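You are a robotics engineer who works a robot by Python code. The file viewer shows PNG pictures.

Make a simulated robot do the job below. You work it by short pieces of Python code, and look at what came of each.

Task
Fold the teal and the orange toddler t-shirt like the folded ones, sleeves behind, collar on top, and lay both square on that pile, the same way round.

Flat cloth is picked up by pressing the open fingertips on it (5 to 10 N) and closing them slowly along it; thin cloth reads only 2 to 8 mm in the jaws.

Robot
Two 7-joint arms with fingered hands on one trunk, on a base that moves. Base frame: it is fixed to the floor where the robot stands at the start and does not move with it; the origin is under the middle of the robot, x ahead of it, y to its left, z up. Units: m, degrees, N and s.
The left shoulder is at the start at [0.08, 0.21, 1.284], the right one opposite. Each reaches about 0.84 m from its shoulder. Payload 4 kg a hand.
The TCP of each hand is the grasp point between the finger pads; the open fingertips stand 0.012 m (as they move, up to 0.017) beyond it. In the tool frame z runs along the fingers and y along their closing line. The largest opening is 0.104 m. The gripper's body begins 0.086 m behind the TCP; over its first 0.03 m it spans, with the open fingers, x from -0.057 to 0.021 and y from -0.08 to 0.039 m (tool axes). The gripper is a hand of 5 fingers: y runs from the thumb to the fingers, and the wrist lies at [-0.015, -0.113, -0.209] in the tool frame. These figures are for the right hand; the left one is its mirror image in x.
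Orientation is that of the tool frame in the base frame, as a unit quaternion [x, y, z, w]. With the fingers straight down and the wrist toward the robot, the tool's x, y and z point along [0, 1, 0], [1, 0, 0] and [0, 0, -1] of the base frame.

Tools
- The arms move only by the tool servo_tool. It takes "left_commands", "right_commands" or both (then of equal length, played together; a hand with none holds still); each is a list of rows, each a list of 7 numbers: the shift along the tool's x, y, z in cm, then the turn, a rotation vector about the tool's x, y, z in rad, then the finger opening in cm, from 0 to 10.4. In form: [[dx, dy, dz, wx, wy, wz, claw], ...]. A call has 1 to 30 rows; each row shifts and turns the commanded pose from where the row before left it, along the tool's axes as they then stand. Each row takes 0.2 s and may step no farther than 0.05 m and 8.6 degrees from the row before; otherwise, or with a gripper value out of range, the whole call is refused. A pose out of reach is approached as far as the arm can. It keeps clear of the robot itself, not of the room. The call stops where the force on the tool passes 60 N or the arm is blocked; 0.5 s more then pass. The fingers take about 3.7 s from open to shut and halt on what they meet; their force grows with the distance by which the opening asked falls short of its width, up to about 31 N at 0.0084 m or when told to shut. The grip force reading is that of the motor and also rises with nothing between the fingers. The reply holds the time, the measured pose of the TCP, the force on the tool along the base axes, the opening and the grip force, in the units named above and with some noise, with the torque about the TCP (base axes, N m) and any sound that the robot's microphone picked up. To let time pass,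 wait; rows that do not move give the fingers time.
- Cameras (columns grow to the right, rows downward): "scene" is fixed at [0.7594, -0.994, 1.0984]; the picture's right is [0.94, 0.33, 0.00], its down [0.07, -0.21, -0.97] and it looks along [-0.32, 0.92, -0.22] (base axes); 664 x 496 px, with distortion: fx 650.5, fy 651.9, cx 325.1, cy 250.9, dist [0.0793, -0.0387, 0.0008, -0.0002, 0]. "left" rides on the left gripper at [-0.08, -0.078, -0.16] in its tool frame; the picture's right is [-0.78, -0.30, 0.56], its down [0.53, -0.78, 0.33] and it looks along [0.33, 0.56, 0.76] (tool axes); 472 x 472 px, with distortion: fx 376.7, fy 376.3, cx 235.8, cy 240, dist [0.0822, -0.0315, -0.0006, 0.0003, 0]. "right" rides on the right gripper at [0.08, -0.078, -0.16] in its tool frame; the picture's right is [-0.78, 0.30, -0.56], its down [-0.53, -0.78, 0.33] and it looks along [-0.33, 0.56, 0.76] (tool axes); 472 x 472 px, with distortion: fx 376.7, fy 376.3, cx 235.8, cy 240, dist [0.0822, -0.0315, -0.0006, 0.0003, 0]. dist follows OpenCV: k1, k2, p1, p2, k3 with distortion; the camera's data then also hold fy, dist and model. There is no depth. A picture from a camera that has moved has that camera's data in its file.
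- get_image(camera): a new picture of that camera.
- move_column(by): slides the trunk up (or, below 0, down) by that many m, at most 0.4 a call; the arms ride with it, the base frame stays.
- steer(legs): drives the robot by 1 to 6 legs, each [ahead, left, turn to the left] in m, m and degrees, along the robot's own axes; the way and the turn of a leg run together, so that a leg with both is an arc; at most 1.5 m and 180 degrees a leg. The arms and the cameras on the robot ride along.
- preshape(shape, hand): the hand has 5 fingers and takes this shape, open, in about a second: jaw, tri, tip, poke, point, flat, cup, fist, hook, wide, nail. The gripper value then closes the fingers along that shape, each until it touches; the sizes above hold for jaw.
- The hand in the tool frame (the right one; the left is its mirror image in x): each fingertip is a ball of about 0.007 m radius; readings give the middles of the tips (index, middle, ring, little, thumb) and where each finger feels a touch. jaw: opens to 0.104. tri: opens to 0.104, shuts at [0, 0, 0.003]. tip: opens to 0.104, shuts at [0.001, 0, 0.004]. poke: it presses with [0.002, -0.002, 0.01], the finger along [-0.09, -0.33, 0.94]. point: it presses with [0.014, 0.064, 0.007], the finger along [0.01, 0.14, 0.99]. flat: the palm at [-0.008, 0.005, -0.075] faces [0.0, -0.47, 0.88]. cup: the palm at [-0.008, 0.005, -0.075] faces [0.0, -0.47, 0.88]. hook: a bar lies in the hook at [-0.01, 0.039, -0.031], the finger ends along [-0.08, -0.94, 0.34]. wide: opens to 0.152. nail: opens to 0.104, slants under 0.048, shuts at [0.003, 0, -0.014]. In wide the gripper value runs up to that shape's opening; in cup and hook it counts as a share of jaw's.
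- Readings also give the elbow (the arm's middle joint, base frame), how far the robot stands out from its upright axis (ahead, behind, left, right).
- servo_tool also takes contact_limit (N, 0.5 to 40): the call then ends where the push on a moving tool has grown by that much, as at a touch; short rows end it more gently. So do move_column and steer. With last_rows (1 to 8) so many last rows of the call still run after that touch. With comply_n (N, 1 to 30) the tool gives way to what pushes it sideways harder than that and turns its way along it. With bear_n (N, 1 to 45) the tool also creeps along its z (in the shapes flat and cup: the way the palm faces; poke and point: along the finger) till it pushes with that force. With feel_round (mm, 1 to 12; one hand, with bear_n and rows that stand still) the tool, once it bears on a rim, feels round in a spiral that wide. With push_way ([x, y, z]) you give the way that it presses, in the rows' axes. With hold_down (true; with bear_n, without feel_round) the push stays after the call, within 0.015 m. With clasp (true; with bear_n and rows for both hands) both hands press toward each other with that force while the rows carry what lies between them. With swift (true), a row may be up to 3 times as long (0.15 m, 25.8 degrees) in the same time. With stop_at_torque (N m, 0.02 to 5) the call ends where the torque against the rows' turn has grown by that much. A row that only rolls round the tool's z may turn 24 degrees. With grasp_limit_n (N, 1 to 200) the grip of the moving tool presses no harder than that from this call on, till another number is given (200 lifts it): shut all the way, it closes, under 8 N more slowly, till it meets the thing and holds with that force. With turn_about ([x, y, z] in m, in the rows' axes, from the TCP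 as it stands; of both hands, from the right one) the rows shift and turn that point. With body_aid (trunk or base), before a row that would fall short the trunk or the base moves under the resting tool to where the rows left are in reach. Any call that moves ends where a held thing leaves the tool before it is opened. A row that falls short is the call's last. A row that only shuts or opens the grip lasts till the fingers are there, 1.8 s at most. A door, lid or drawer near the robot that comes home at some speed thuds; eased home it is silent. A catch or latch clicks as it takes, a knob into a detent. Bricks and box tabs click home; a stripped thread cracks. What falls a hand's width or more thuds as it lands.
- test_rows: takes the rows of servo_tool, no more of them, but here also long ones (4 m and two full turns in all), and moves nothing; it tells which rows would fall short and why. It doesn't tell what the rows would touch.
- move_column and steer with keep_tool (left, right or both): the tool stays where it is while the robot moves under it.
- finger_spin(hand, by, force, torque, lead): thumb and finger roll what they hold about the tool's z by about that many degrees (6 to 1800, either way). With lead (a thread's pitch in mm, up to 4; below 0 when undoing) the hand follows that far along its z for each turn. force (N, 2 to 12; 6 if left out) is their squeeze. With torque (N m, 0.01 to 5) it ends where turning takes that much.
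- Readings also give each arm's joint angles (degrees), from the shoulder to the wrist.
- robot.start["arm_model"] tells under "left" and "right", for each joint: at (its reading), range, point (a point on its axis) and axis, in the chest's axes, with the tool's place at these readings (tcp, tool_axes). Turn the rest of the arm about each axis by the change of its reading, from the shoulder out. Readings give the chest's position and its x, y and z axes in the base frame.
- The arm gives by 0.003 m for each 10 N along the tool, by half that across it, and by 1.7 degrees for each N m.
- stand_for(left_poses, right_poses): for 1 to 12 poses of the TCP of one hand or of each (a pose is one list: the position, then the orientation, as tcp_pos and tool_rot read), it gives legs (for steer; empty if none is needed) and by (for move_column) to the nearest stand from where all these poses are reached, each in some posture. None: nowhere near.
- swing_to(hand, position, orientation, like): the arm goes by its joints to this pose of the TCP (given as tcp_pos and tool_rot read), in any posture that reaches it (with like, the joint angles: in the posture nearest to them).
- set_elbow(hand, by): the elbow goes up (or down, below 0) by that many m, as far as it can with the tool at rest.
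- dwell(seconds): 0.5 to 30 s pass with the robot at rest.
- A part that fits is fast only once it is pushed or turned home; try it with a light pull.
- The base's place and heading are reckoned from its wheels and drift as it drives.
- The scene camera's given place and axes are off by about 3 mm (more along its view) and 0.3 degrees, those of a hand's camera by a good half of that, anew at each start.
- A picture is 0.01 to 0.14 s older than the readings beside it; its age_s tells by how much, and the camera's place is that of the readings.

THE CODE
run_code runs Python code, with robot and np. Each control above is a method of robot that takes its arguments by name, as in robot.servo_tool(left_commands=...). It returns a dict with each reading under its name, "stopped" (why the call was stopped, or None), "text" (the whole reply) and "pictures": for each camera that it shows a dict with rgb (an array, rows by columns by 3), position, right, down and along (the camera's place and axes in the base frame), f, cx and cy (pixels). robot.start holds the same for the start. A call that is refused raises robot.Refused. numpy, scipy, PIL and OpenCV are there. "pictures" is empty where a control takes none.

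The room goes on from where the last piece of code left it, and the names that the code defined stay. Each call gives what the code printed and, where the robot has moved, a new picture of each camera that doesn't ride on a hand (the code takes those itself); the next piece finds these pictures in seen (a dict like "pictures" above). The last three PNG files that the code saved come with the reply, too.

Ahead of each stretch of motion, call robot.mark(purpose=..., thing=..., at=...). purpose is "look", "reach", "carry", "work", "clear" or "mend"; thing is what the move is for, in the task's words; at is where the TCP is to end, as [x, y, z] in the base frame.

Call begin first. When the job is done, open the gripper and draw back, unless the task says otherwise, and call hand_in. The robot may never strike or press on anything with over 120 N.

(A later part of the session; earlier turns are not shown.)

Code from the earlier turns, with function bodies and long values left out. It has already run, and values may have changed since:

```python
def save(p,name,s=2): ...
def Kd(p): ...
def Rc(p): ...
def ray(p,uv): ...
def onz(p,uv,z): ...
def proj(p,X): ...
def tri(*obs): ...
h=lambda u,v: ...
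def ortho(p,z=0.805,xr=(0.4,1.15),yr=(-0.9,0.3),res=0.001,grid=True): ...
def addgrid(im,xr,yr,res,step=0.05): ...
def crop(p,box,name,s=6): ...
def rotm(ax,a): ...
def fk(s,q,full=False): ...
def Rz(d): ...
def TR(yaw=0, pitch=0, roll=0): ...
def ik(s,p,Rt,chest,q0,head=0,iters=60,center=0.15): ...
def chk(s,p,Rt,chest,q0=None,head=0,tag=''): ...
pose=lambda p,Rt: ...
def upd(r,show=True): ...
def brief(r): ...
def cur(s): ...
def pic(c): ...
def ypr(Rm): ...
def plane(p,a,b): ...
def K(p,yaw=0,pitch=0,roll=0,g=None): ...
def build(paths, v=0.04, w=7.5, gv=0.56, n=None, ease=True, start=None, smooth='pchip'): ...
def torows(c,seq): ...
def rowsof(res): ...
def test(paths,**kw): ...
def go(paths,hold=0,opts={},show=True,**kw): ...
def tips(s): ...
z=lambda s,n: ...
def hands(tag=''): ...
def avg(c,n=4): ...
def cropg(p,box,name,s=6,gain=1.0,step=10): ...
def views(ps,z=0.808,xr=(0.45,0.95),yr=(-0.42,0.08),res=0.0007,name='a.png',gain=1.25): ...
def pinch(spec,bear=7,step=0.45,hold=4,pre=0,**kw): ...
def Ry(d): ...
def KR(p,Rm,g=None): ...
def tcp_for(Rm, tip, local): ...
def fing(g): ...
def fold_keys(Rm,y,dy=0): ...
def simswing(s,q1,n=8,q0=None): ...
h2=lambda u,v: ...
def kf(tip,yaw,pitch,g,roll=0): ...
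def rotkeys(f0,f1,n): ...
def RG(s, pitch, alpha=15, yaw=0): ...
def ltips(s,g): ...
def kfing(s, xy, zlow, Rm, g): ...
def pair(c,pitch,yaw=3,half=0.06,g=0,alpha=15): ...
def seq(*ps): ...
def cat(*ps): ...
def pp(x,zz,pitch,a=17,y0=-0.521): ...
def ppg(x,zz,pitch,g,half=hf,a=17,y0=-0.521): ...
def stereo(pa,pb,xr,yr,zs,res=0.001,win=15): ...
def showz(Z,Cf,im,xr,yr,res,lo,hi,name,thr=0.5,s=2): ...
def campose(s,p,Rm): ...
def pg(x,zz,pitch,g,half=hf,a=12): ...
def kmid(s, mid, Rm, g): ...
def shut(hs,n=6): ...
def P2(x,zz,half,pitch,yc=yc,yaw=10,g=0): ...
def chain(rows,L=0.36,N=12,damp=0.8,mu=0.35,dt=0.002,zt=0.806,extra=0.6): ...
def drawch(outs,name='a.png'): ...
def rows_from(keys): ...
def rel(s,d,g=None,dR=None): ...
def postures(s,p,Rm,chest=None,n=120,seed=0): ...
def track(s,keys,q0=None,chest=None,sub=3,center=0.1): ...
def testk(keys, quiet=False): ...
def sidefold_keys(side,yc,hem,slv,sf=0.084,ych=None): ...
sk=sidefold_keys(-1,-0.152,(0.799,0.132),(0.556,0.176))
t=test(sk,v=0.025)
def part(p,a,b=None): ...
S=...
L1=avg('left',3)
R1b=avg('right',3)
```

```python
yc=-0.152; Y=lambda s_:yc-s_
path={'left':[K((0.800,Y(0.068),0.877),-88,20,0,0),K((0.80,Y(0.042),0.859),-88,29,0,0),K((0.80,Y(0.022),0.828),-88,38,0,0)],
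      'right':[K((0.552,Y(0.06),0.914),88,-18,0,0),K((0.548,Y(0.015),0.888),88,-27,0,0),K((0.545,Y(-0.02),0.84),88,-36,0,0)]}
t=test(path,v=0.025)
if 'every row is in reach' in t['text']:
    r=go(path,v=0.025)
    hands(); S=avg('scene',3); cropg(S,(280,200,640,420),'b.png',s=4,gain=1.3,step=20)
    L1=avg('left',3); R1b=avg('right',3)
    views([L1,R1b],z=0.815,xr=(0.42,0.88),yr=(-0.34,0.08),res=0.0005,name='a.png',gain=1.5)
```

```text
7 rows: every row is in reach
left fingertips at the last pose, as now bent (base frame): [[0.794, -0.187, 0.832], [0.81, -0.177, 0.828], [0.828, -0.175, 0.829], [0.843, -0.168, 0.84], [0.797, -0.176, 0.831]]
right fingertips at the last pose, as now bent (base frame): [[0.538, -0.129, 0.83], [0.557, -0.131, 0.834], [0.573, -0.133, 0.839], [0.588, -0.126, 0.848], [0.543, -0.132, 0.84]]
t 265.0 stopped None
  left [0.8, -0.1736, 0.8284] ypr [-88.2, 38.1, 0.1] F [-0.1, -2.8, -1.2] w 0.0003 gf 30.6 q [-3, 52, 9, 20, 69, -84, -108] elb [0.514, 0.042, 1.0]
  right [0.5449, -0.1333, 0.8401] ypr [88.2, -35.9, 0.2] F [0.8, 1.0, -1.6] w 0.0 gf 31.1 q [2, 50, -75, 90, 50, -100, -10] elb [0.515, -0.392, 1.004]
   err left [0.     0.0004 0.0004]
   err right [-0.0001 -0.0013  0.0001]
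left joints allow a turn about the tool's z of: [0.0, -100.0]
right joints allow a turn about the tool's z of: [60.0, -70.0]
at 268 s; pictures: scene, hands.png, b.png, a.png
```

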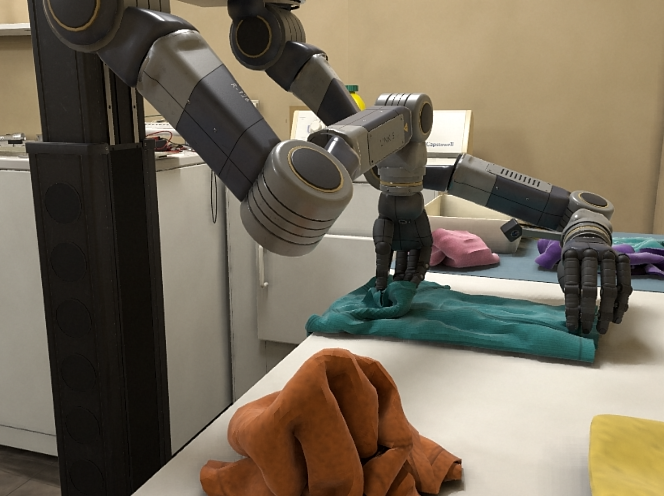

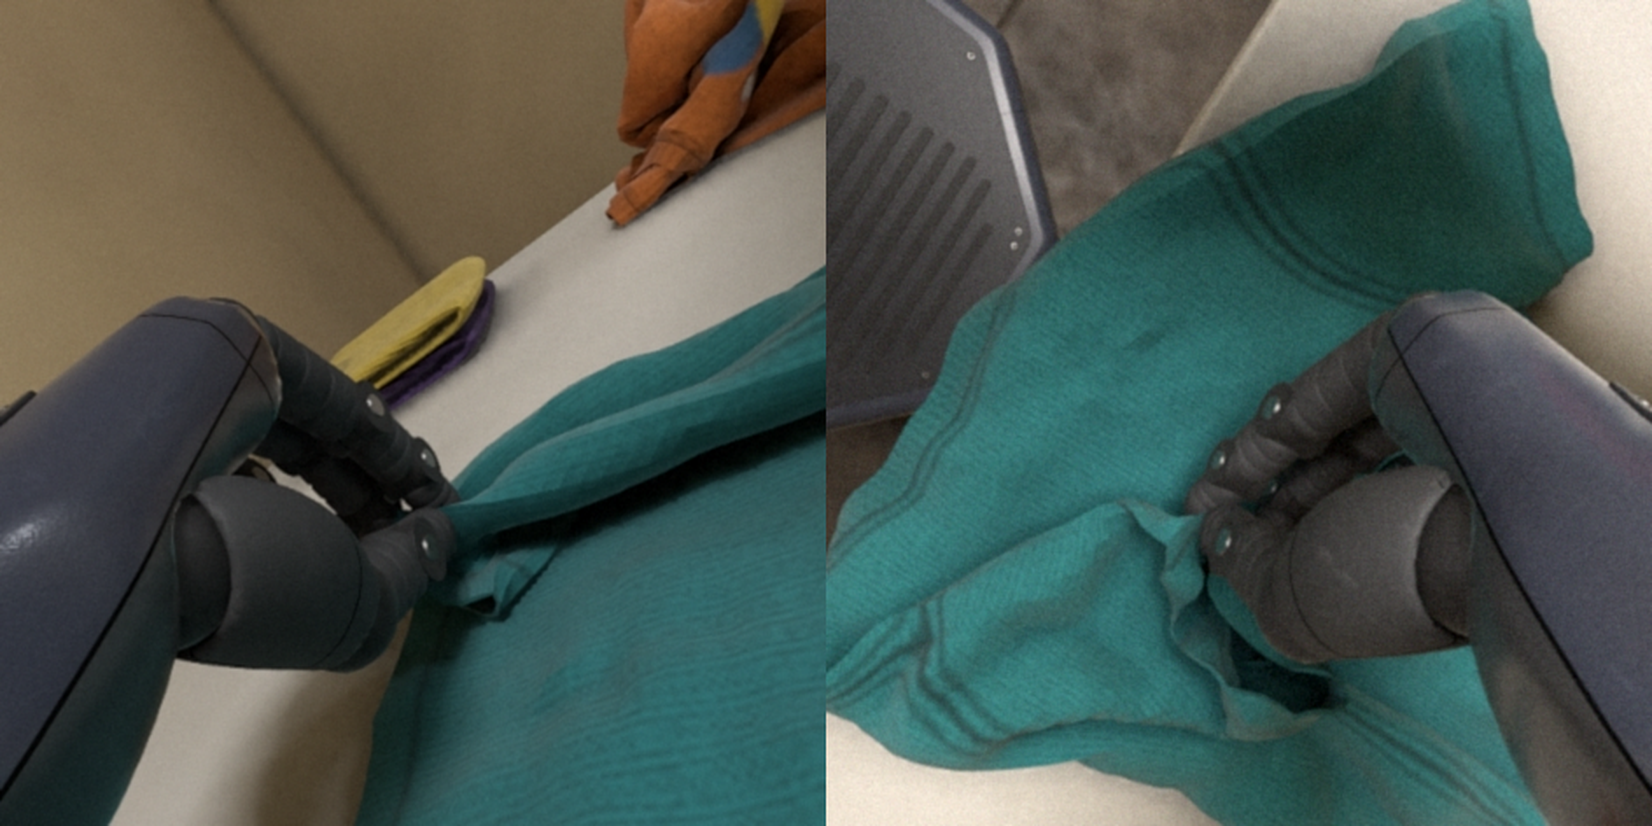

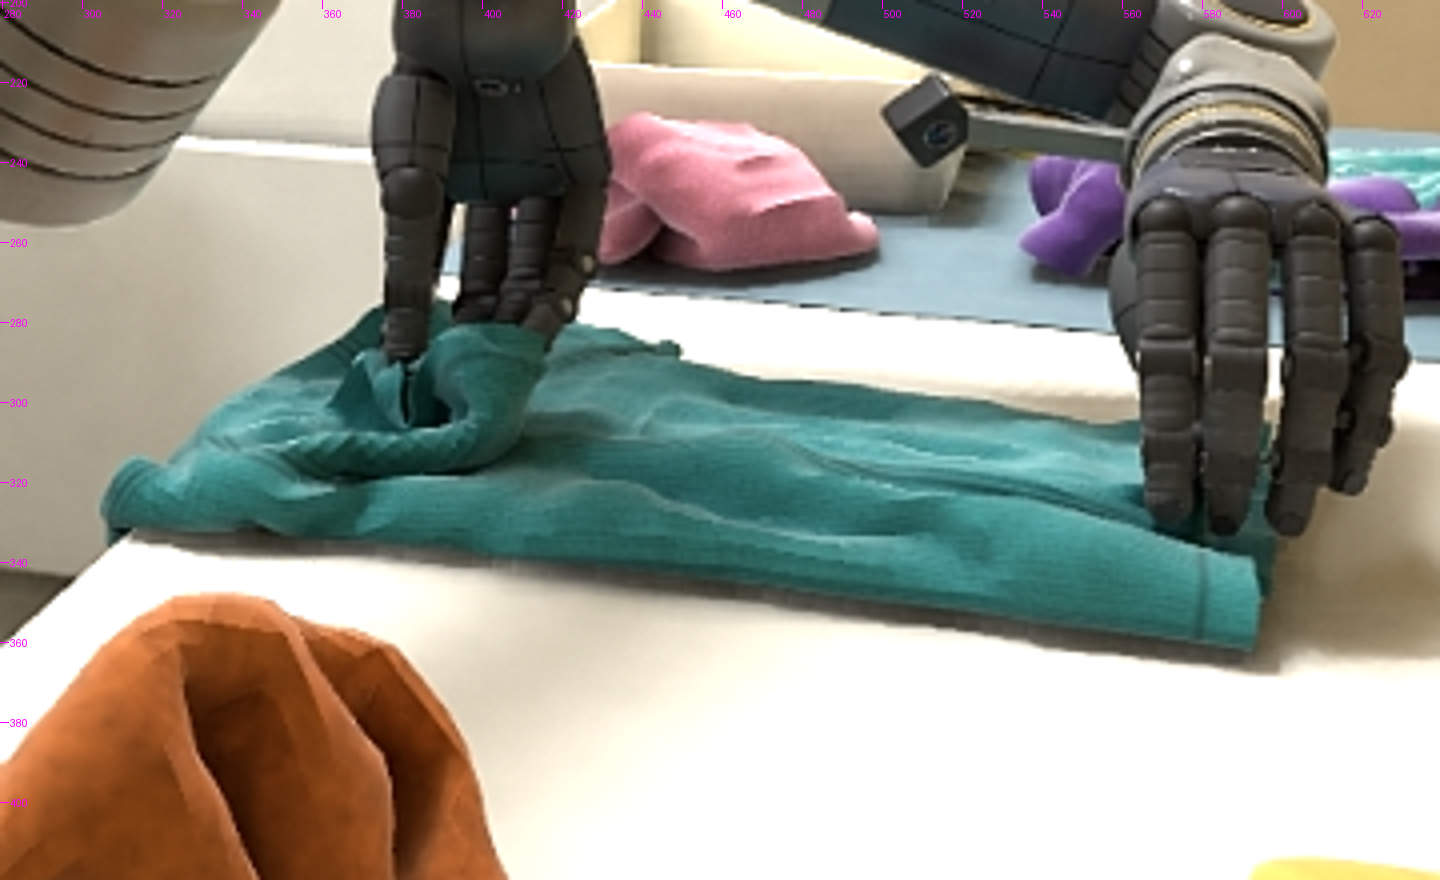

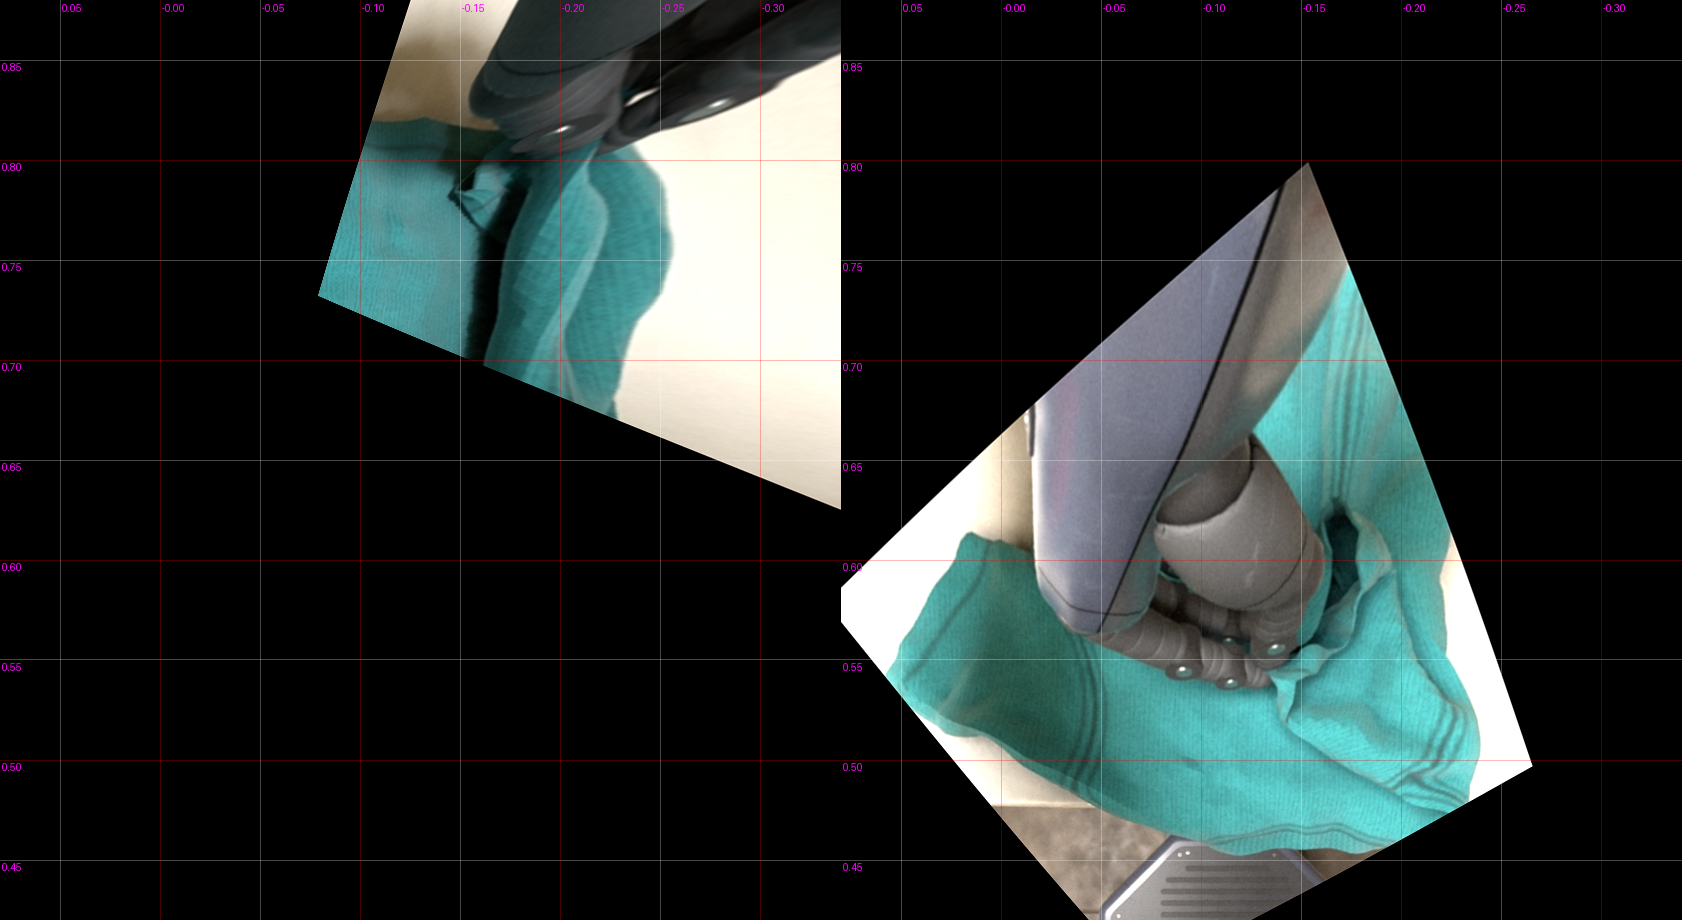

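```python
path={'left':[K((0.80,-0.170,0.828),-88,36,0,1.5),K((0.80,-0.150,0.830),-88,22,0,2.4),K((0.795,-0.125,0.86),-88,12,0,3.0),K((0.72,0.03,0.90),-85,4,0,3.2),K((0.60,0.05,0.885),-85,4,0,3.2),K((0.56,0.018,0.86),-88,4,0,3.2)],
      'right':[K((0.545,-0.128,0.836),88,-32,0,1.5),K((0.545,-0.098,0.833),88,-18,0,2.4),K((0.548,-0.085,0.865),88,-8,0,3.0),K((0.62,-0.15,0.90),85,0,0,3.6),K((0.76,-0.12,0.895),85,0,0,3.8),K((0.795,-0.012,0.862),88,0,0,3.8)]}
t=test(path,v=0.04)
skL=sidefold_keys(+1,-0.152,(0.797,0.14),(0.556,0.176))
t2=testk(cat(path,{'right':[K((0.797,-0.004,0.812),88,0,0,3.8)],'left':[K((0.56,0.018,0.815),-88,4,0,3.2)]},skL))
```

```text
19 rows: every row is in reach
left fingertips at the last pose, as now bent (base frame): [[0.553, 0.005, 0.856], [0.57, 0.015, 0.858], [0.588, 0.017, 0.859], [0.603, 0.016, 0.872], [0.557, 0.014, 0.861]]
right fingertips at the last pose, as now bent (base frame): [[0.788, -0.001, 0.857], [0.807, -0.007, 0.859], [0.823, -0.011, 0.862], [0.838, -0.011, 0.874], [0.793, -0.009, 0.863]]
every row is in reach
at 268 s; pictures: scene
```

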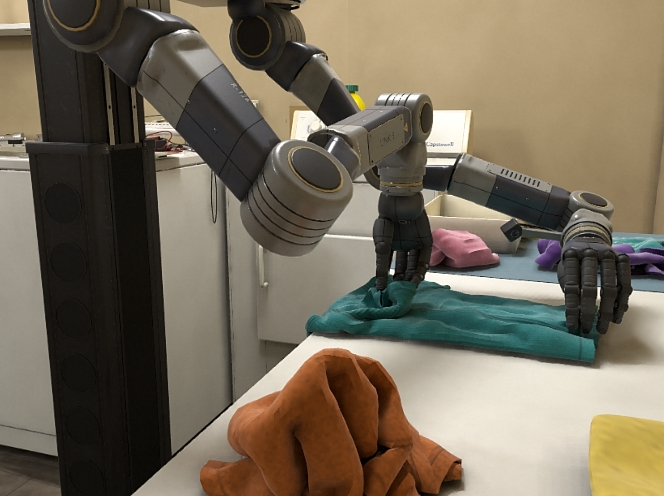

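```python
robot.mark(purpose='clear',thing='teal t-shirt right side',at=[0.548,-0.085,0.865])
r=go(part(path,0,3),v=0.03)
hands(); S=avg('scene',3); cropg(S,(280,200,640,420),'b.png',s=4,gain=1.3,step=20)
L1=avg('left',3); R1b=avg('right',3)
views([L1,R1b],z=0.815,xr=(0.42,0.88),yr=(-0.34,0.08),res=0.0005,name='a.png',gain=1.5)
```

```text
t 270.6 stopped None
  left [0.795, -0.1258, 0.8596] ypr [-88.2, 12.1, 0.0] F [1.3, -1.1, -2.0] w 0.0298 gf 0.1 q [-2, 50, -3, 46, 51, -89, -82] elb [0.506, 0.052, 0.992]
  right [0.5479, -0.0847, 0.8643] ypr [88.0, -8.3, -0.1] F [0.2, 0.2, -1.1] w 0.0295 gf 0.1 q [14, 42, -72, 101, 51, -83, -18] elb [0.472, -0.431, 0.971]
   err left [ 0.     -0.0008 -0.0004]
   err right [-0.0001  0.0003 -0.0007]
left joints allow a turn about the tool's z of: [30.0, -100.0]
right joints allow a turn about the tool's z of: [90.0, -100.0]
at 271 s; pictures: scene, hands.png, b.png, a.png
```

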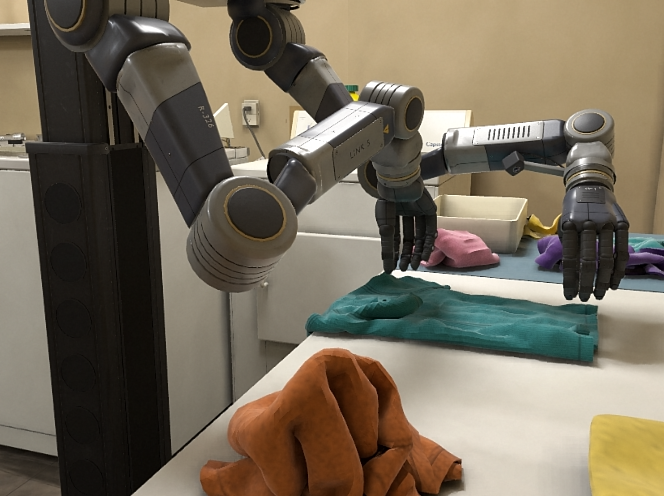

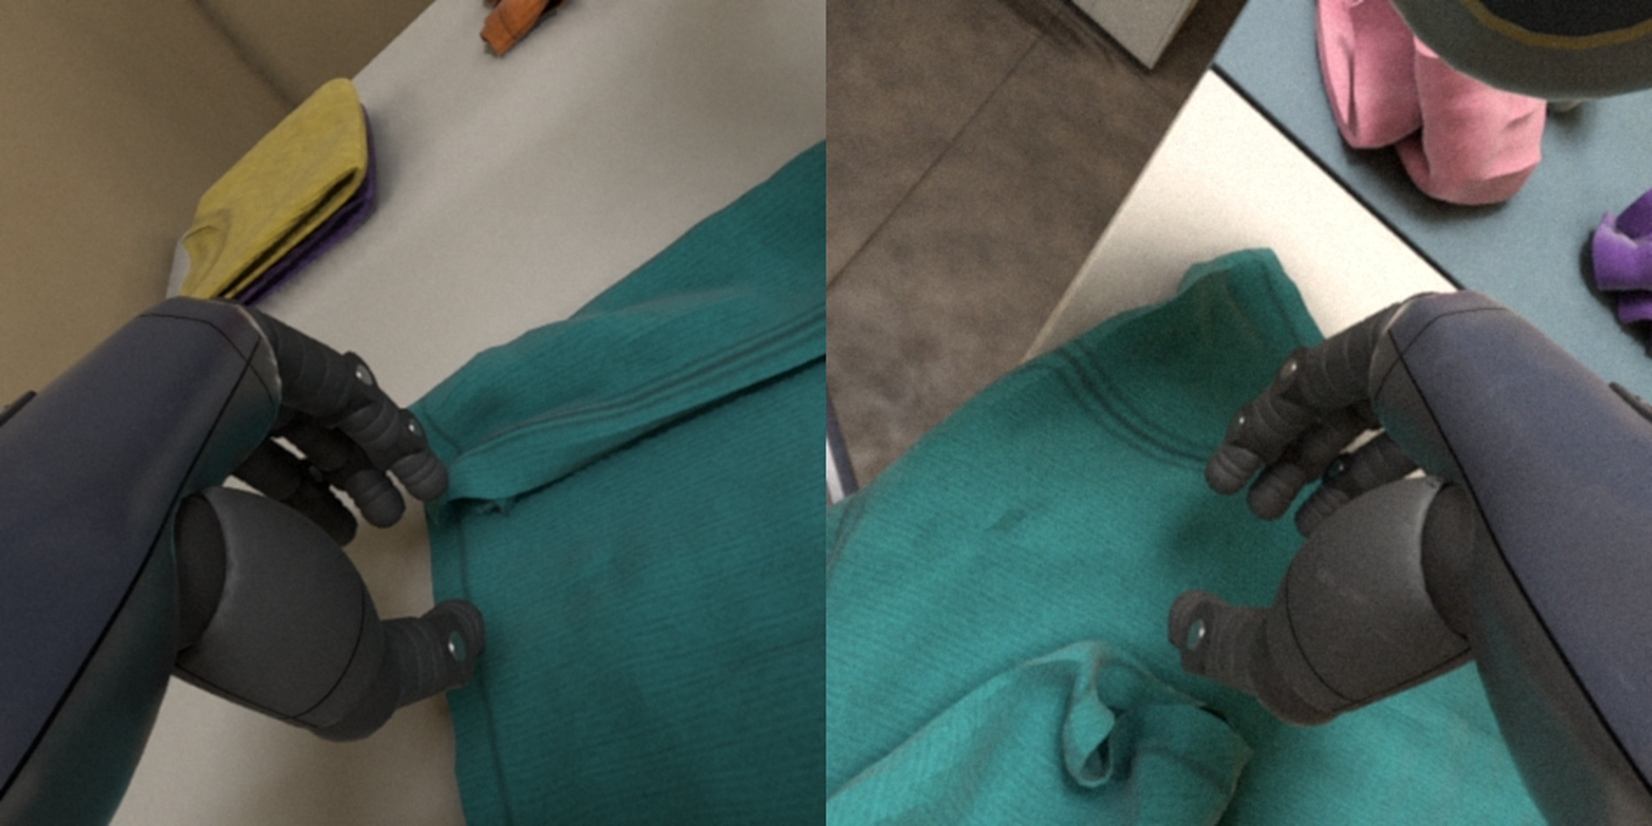

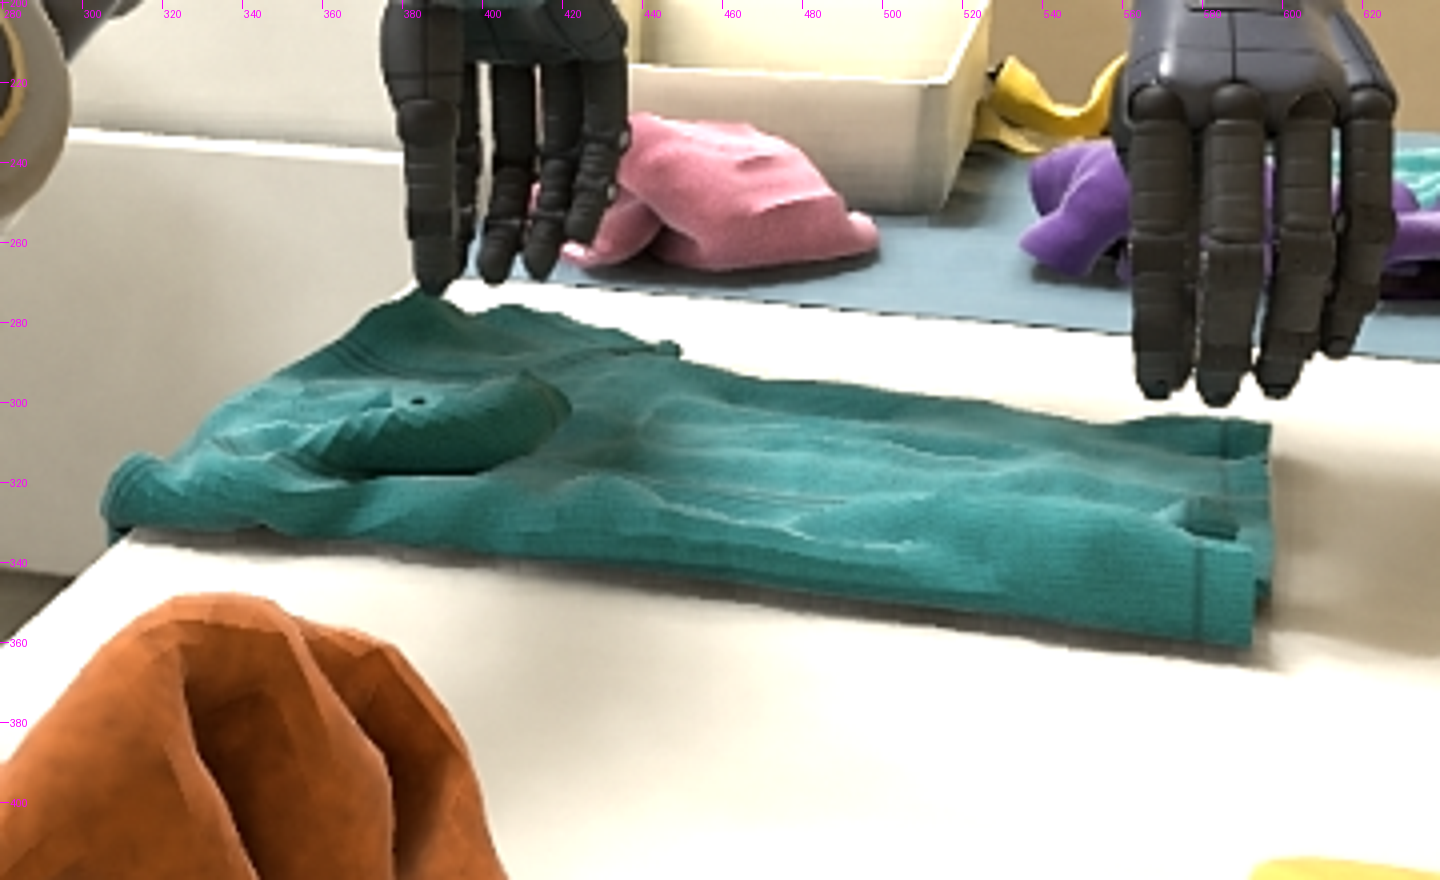

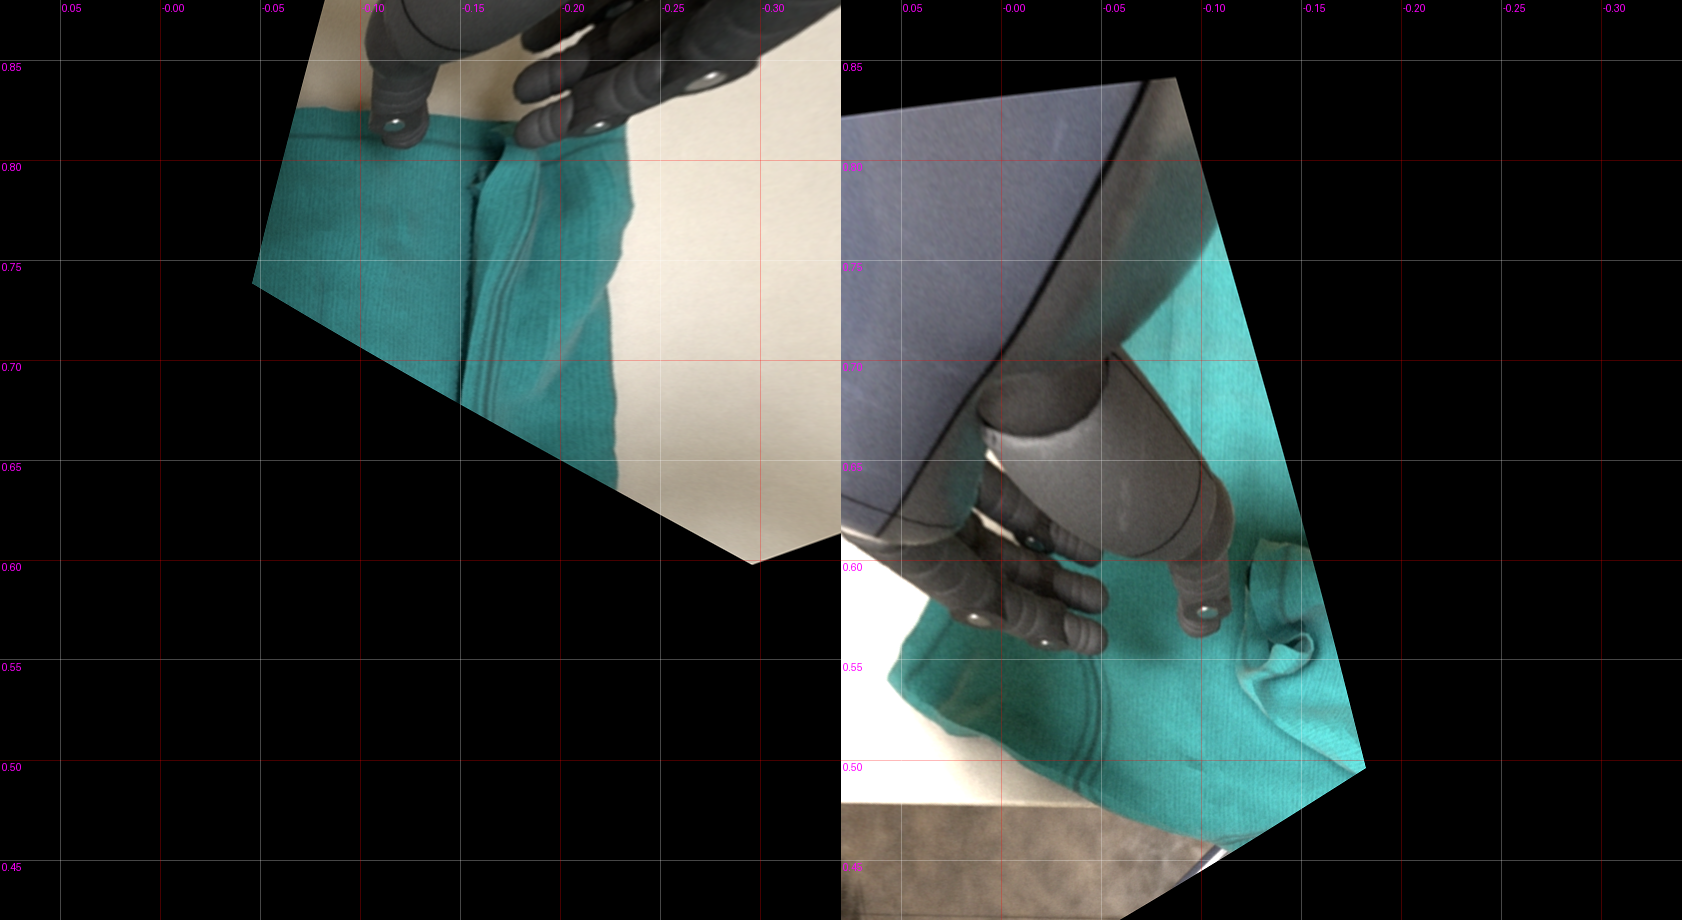

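```python
Rs=TR(88,-10,0)
path={'right':[kfing('right',(0.572,-0.17),0.862,Rs,2.2),kfing('right',(0.570,-0.198),0.845,Rs,2.2),kfing('right',(0.570,-0.19),0.828,Rs,2.2),kfing('right',(0.572,-0.14),0.826,Rs,2.2),kfing('right',(0.574,-0.10),0.825,Rs,2.2),K((0.565,-0.075,0.86),88,-4,0,3.0),K((0.555,0.035,0.862),85,0,0,3.6)],
      'left':[K((0.795,-0.09,0.875),-88,10,0,3.2),K((0.795,-0.07,0.877),-88,9,0,3.3),K((0.795,-0.06,0.877),-88,8,0,3.4),K((0.795,-0.045,0.875),-88,7,0,3.5),K((0.795,-0.035,0.872),-88,6,0,3.6),K((0.795,-0.025,0.868),-88,6,0,3.6),K((0.797,-0.012,0.862),-88,6,0,3.6)]}
t=test(path,v=0.025)
if 'every row is in reach' in t['text']:
    robot.mark(purpose='work',thing='teal t-shirt: stroke the right sleeve flat, then reach for the left side',at=[0.555,0.035,0.862])
    r=go(path,v=0.025)
    hands(); S=avg('scene',3); cropg(S,(280,200,640,420),'b.png',s=4,gain=1.3,step=20)
    L1=avg('left',3); R1b=avg('right',3)
    views([L1,R1b],z=0.81,xr=(0.42,0.88),yr=(-0.30,0.12),res=0.0005,name='a.png',gain=1.5)
```

```text
18 rows: right hand would fall short: row 18 (row 18: the arm would meet the other arm; short by 0.007 m and 0.0 degrees; the last pose is in reach with the trunk moved by 0.05 m; with body_aid the robot looks for a place from which the rows are in reach)
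left fingertips at the last pose, as now bent (base frame): [[0.791, -0.035, 0.861], [0.808, -0.034, 0.861], [0.825, -0.034, 0.865], [0.84, -0.033, 0.877], [0.796, 0.01, 0.857]]
right fingertips at the last pose, as now bent (base frame): [[0.551, 0.058, 0.858], [0.568, 0.056, 0.858], [0.585, 0.056, 0.862], [0.6, 0.055, 0.874], [0.553, 0.012, 0.859]]
at 271 s; pictures: scene
```

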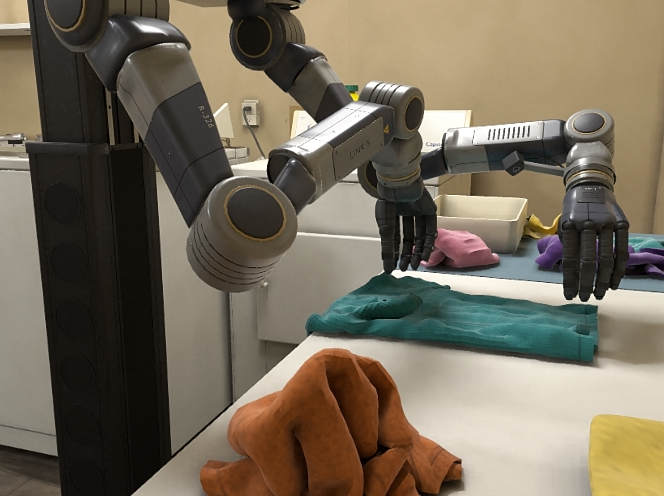

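```python
p1={'right':path['right'][:6],'left':path['left'][:5]+[path['left'][6]]}
t=test(p1,v=0.025)
if 'every row is in reach' in t['text']:
    robot.mark(purpose='work',thing='teal t-shirt: stroke the right sleeve flat',at=[0.565,-0.075,0.86])
    r=go(p1,v=0.025)
    robot.mark(purpose='reach',thing='teal t-shirt left side (sleeve and hem corner)',at=[0.555,0.035,0.815])
    r=upd(robot.set_elbow(hand='left',by=0.12))
    hands(); S=avg('scene',3); cropg(S,(280,200,640,420),'b.png',s=4,gain=1.3,step=20)
    L1=avg('left',3); R1b=avg('right',3)
    views([L1,R1b],z=0.81,xr=(0.42,0.88),yr=(-0.30,0.12),res=0.0005,name='a.png',gain=1.5)
```

```text
14 rows: every row is in reach
left fingertips at the last pose, as now bent (base frame): [[0.791, -0.035, 0.861], [0.808, -0.034, 0.861], [0.825, -0.034, 0.865], [0.84, -0.033, 0.877], [0.796, 0.01, 0.857]]
right fingertips at the last pose, as now bent (base frame): [[0.56, -0.053, 0.855], [0.577, -0.054, 0.855], [0.594, -0.053, 0.859], [0.609, -0.052, 0.871], [0.564, -0.098, 0.859]]
t 274.0 stopped None
  left [0.7964, -0.0125, 0.8628] ypr [-87.7, 6.3, -0.4] F [0.3, -2.1, -1.2] w 0.0355 gf 0.0 q [9, 52, -5, 46, 48, -98, -87] elb [0.511, 0.095, 1.0]
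  right [0.5649, -0.0748, 0.8607] ypr [88.0, -4.1, -0.1] F [-0.2, -1.0, 0.6] w 0.0295 gf 0.1 q [15, 40, -70, 98, 52, -78, -23] elb [0.465, -0.431, 0.966]
   err right [-0.0001  0.0002  0.0007]
   err left [-0.0006 -0.0005  0.0008]
left joints allow a turn about the tool's z of: [30.0, -220.0]
right joints allow a turn about the tool's z of: [100.0, -140.0]
t 276.4 stopped None
  left [0.7969, -0.0119, 0.8627] ypr [-87.8, 6.0, 0.1] F [0.2, -1.3, -2.2] w 0.0356 gf 0.0 q [31, 74, -92, 46, 124, -68, -85] elb [0.526, 0.224, 1.12]
  right [0.565, -0.0747, 0.8603] ypr [88.1, -4.1, 0.0] F [1.2, -1.0, 1.3] w 0.0295 gf 0.1 q [15, 40, -70, 98, 53, -79, -23] elb [0.465, -0.431, 0.966]
at 276 s; pictures: scene, hands.png, b.png, a.png
```

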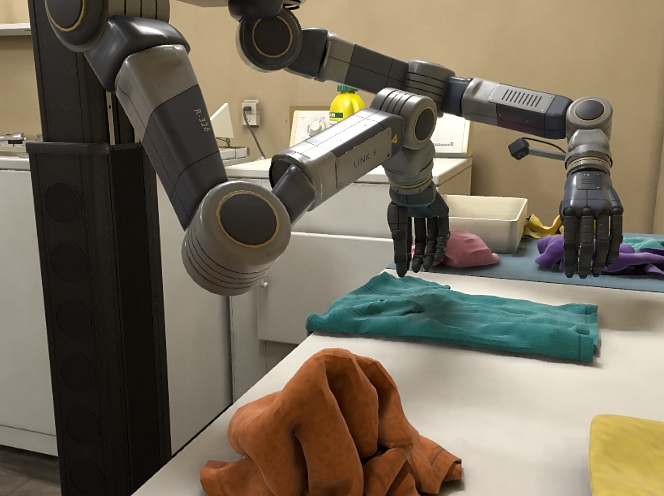

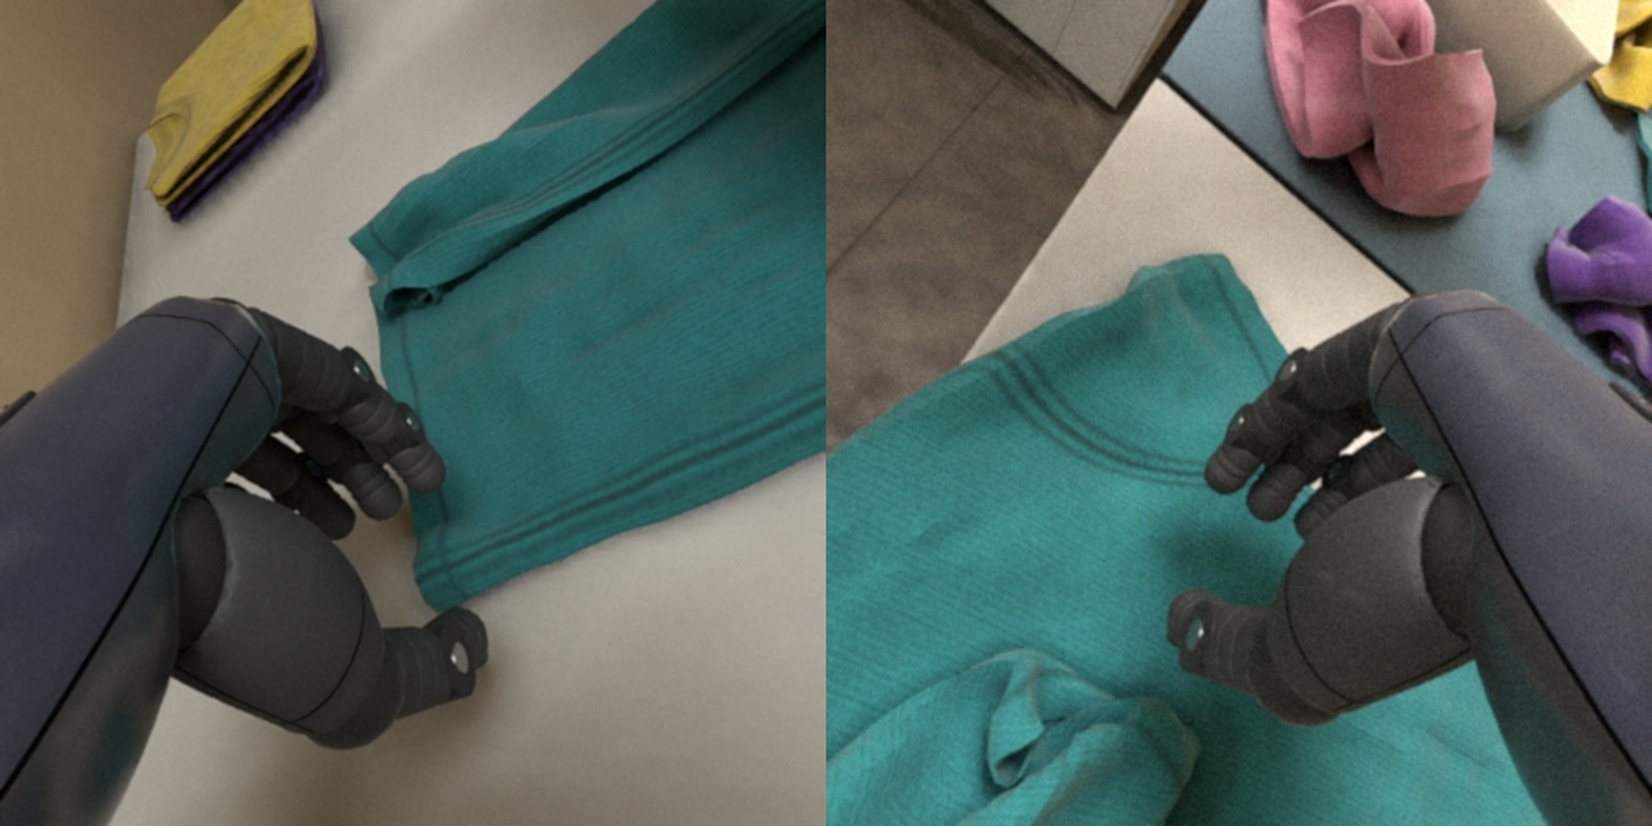

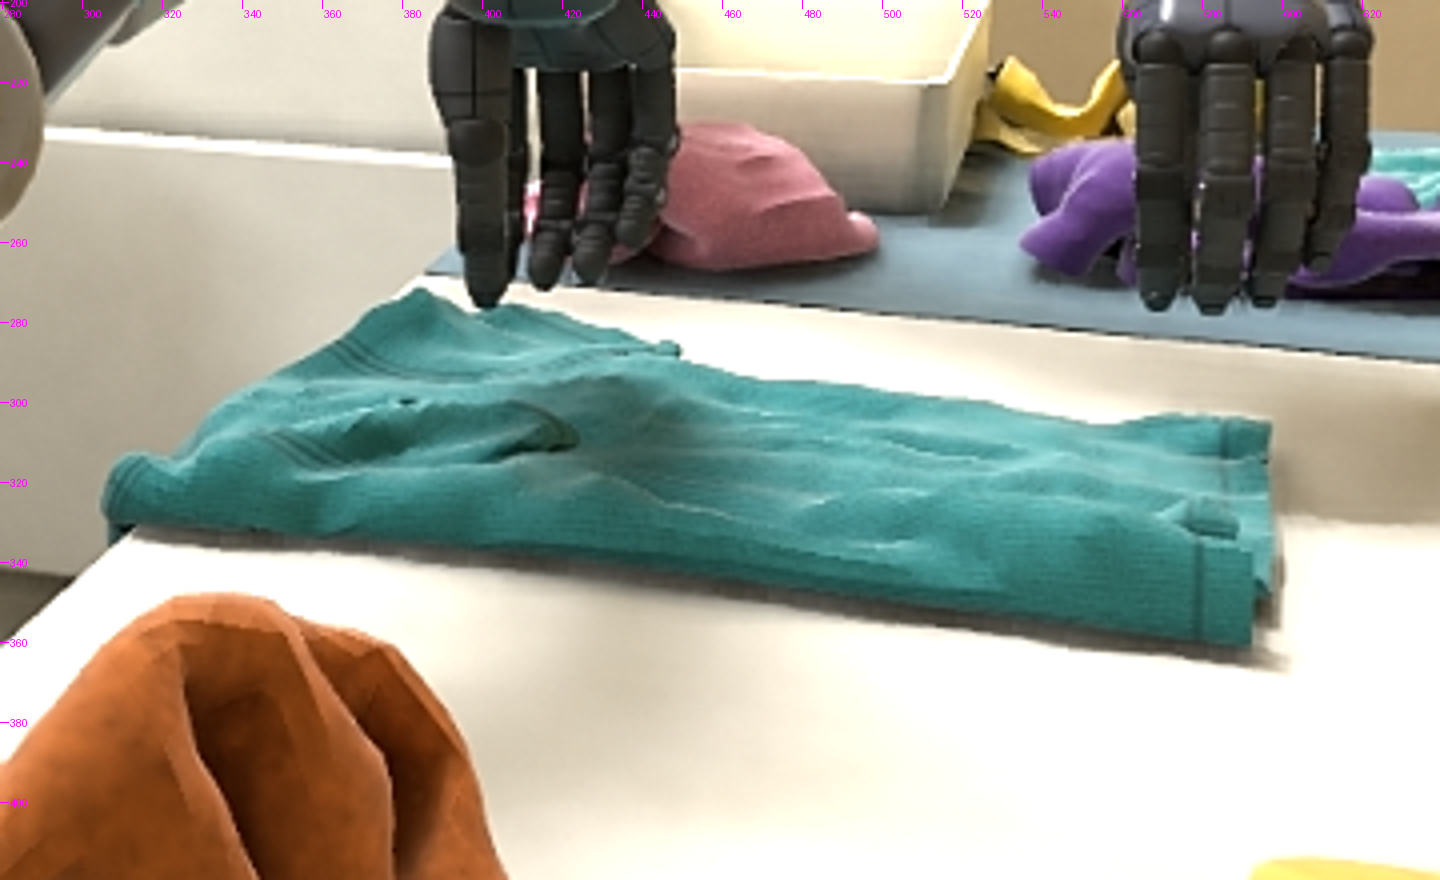

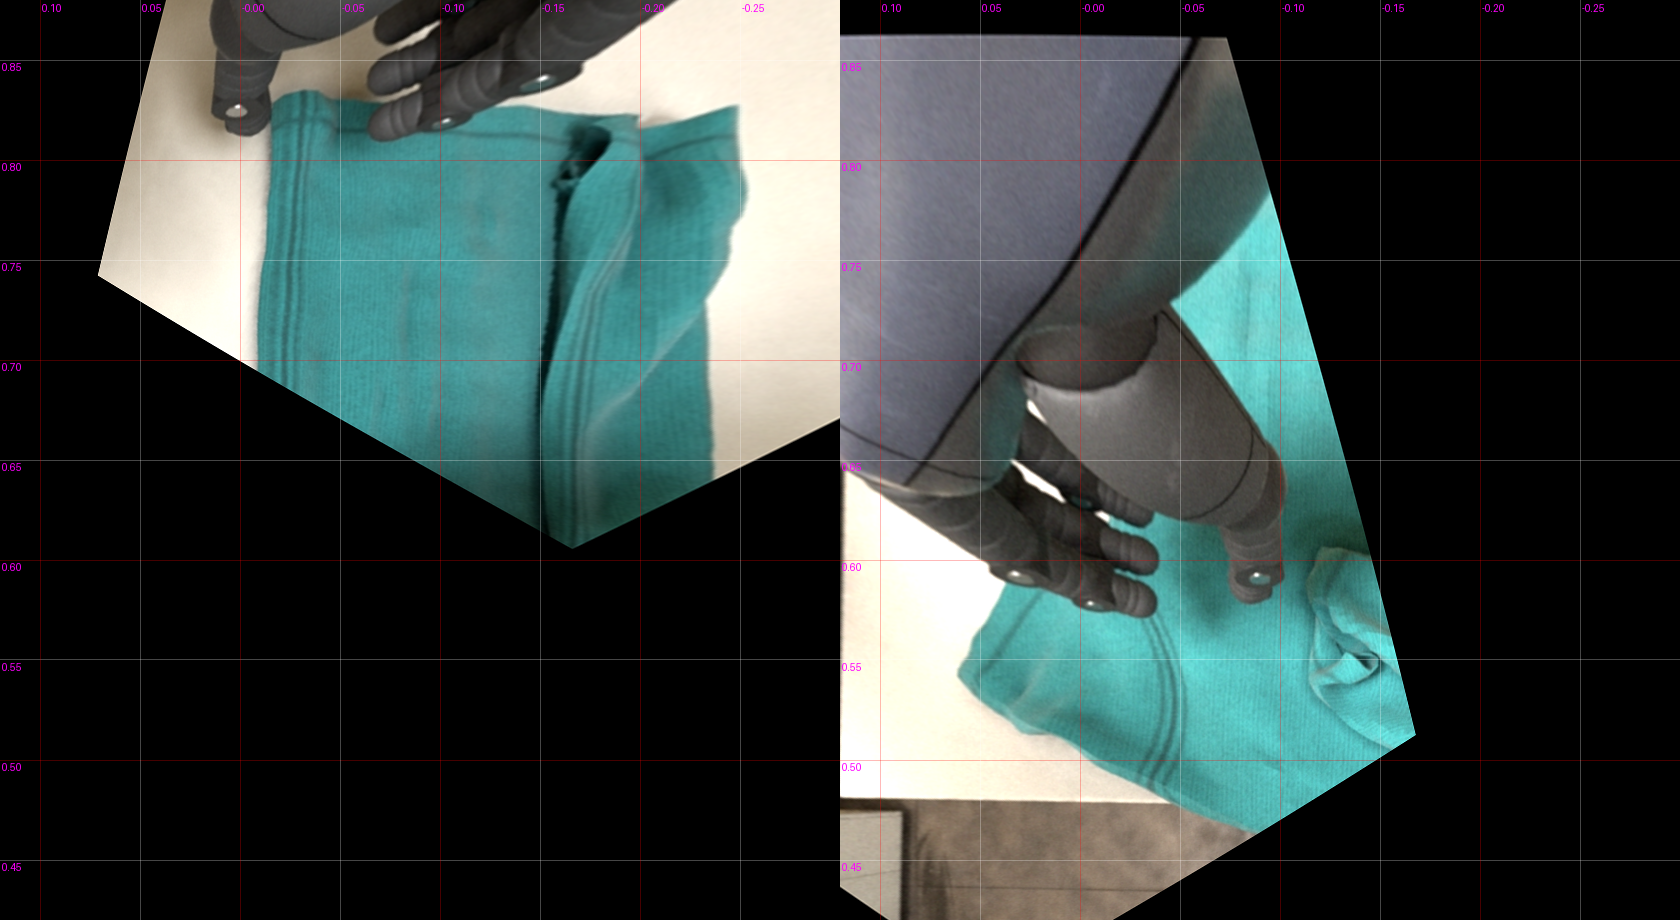

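```python
pre={'right':[K((0.56,0.02,0.862),74,0,0,3.4),K((0.559,0.055,0.84),70,0,0,3.4),K((0.559,0.055,0.8135),70,0,0,3.4)],
     'left':[K((0.802,-0.011,0.85),-88,6,0,3.6),K((0.803,-0.011,0.835),-88,6,0,3.6),K((0.803,-0.011,0.8155),-88,6,0,3.6)]}
yf=-0.068
fold={'right':[K((0.552,yf+0.100,0.862),74,3,0,0),K((0.55,yf+0.055,0.912),80,8,0,0),K((0.548,yf-0.004,0.930),86,16,0,0),K((0.547,yf-0.066,0.904),90,27,0,0),K((0.547,yf-0.108,0.845),94,36,0,0)],
      'left':[K((0.803,yf+0.036,0.838),-88,2,0,0),K((0.803,yf+0.018,0.858),-88,-6,0,0),K((0.803,yf-0.006,0.868),-88,-15,0,0),K((0.803,yf-0.030,0.853),-88,-26,0,0),K((0.803,yf-0.046,0.828),-88,-36,0,0)]}
t=test(pre,v=0.03); t2=testk(cat(pre,fold))
if 'every row is in reach' in t['text'] and 'every row' in t2:
    r=go(pre,v=0.03)
    r=upd(robot.servo_tool(left_commands=z('left',4),right_commands=z('right',4),bear_n=8))
    print(tips('left'),tips('right'))
    hands()
```

```text
7 rows: every row is in reach
left fingertips at the last pose, as now bent (base frame): [[0.797, -0.036, 0.814], [0.814, -0.036, 0.814], [0.831, -0.036, 0.817], [0.846, -0.035, 0.83], [0.803, 0.014, 0.809]]
right fingertips at the last pose, as now bent (base frame): [[0.561, 0.078, 0.81], [0.577, 0.072, 0.81], [0.593, 0.066, 0.814], [0.608, 0.063, 0.826], [0.552, 0.033, 0.811]]
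every row is in reach
t 278.2 stopped None
  left [0.8029, -0.0111, 0.8152] ypr [-87.8, 6.1, 0.1] F [-0.2, -2.3, -0.3] w 0.0357 gf 0.0 q [27, 70, -90, 37, 123, -68, -92] elb [0.531, 0.202, 1.094]
  right [0.56, 0.0556, 0.8139] ypr [69.9, 0.2, -0.2] F [0.1, -0.3, 1.5] w 0.0338 gf 0.1 q [-11, 40, -66, 82, 32, -61, 8] elb [0.476, -0.347, 0.965]
   err right [0.001  0.0006 0.0004]
   err left [-0.0001 -0.0001 -0.0003]
left joints allow a turn about the tool's z of: [20.0, -50.0]
right joints allow a turn about the tool's z of: [140.0, -100.0]
t 279.5 stopped None
  left [0.803, -0.0114, 0.815] ypr [-87.8, 5.7, 0.4] F [0.1, -0.8, 9.0] w 0.0356 gf 0.0 q [27, 70, -90, 36, 123, -68, -92] elb [0.532, 0.2, 1.094]
  right [0.5595, 0.0556, 0.8134] ypr [70.0, 0.1, -0.3] F [0.5, -0.1, 8.3] w 0.0321 gf 0.1 q [-11, 40, -66, 81, 32, -61, 8] elb [0.476, -0.346, 0.966]
[[ 0.7982 -0.0361  0.8139]
 [ 0.8146 -0.0367  0.8137]
 [ 0.8315 -0.0356  0.8166]
 [ 0.8473 -0.036   0.8295]
 [ 0.802   0.0149  0.81  ]] [[0.5622 0.0804 0.8092]
 [0.5778 0.0744 0.8092]
 [0.5943 0.0685 0.8138]
 [0.6093 0.0664 0.8256]
 [0.5513 0.0318 0.8101]]
at 280 s; pictures: scene, hands.png
```

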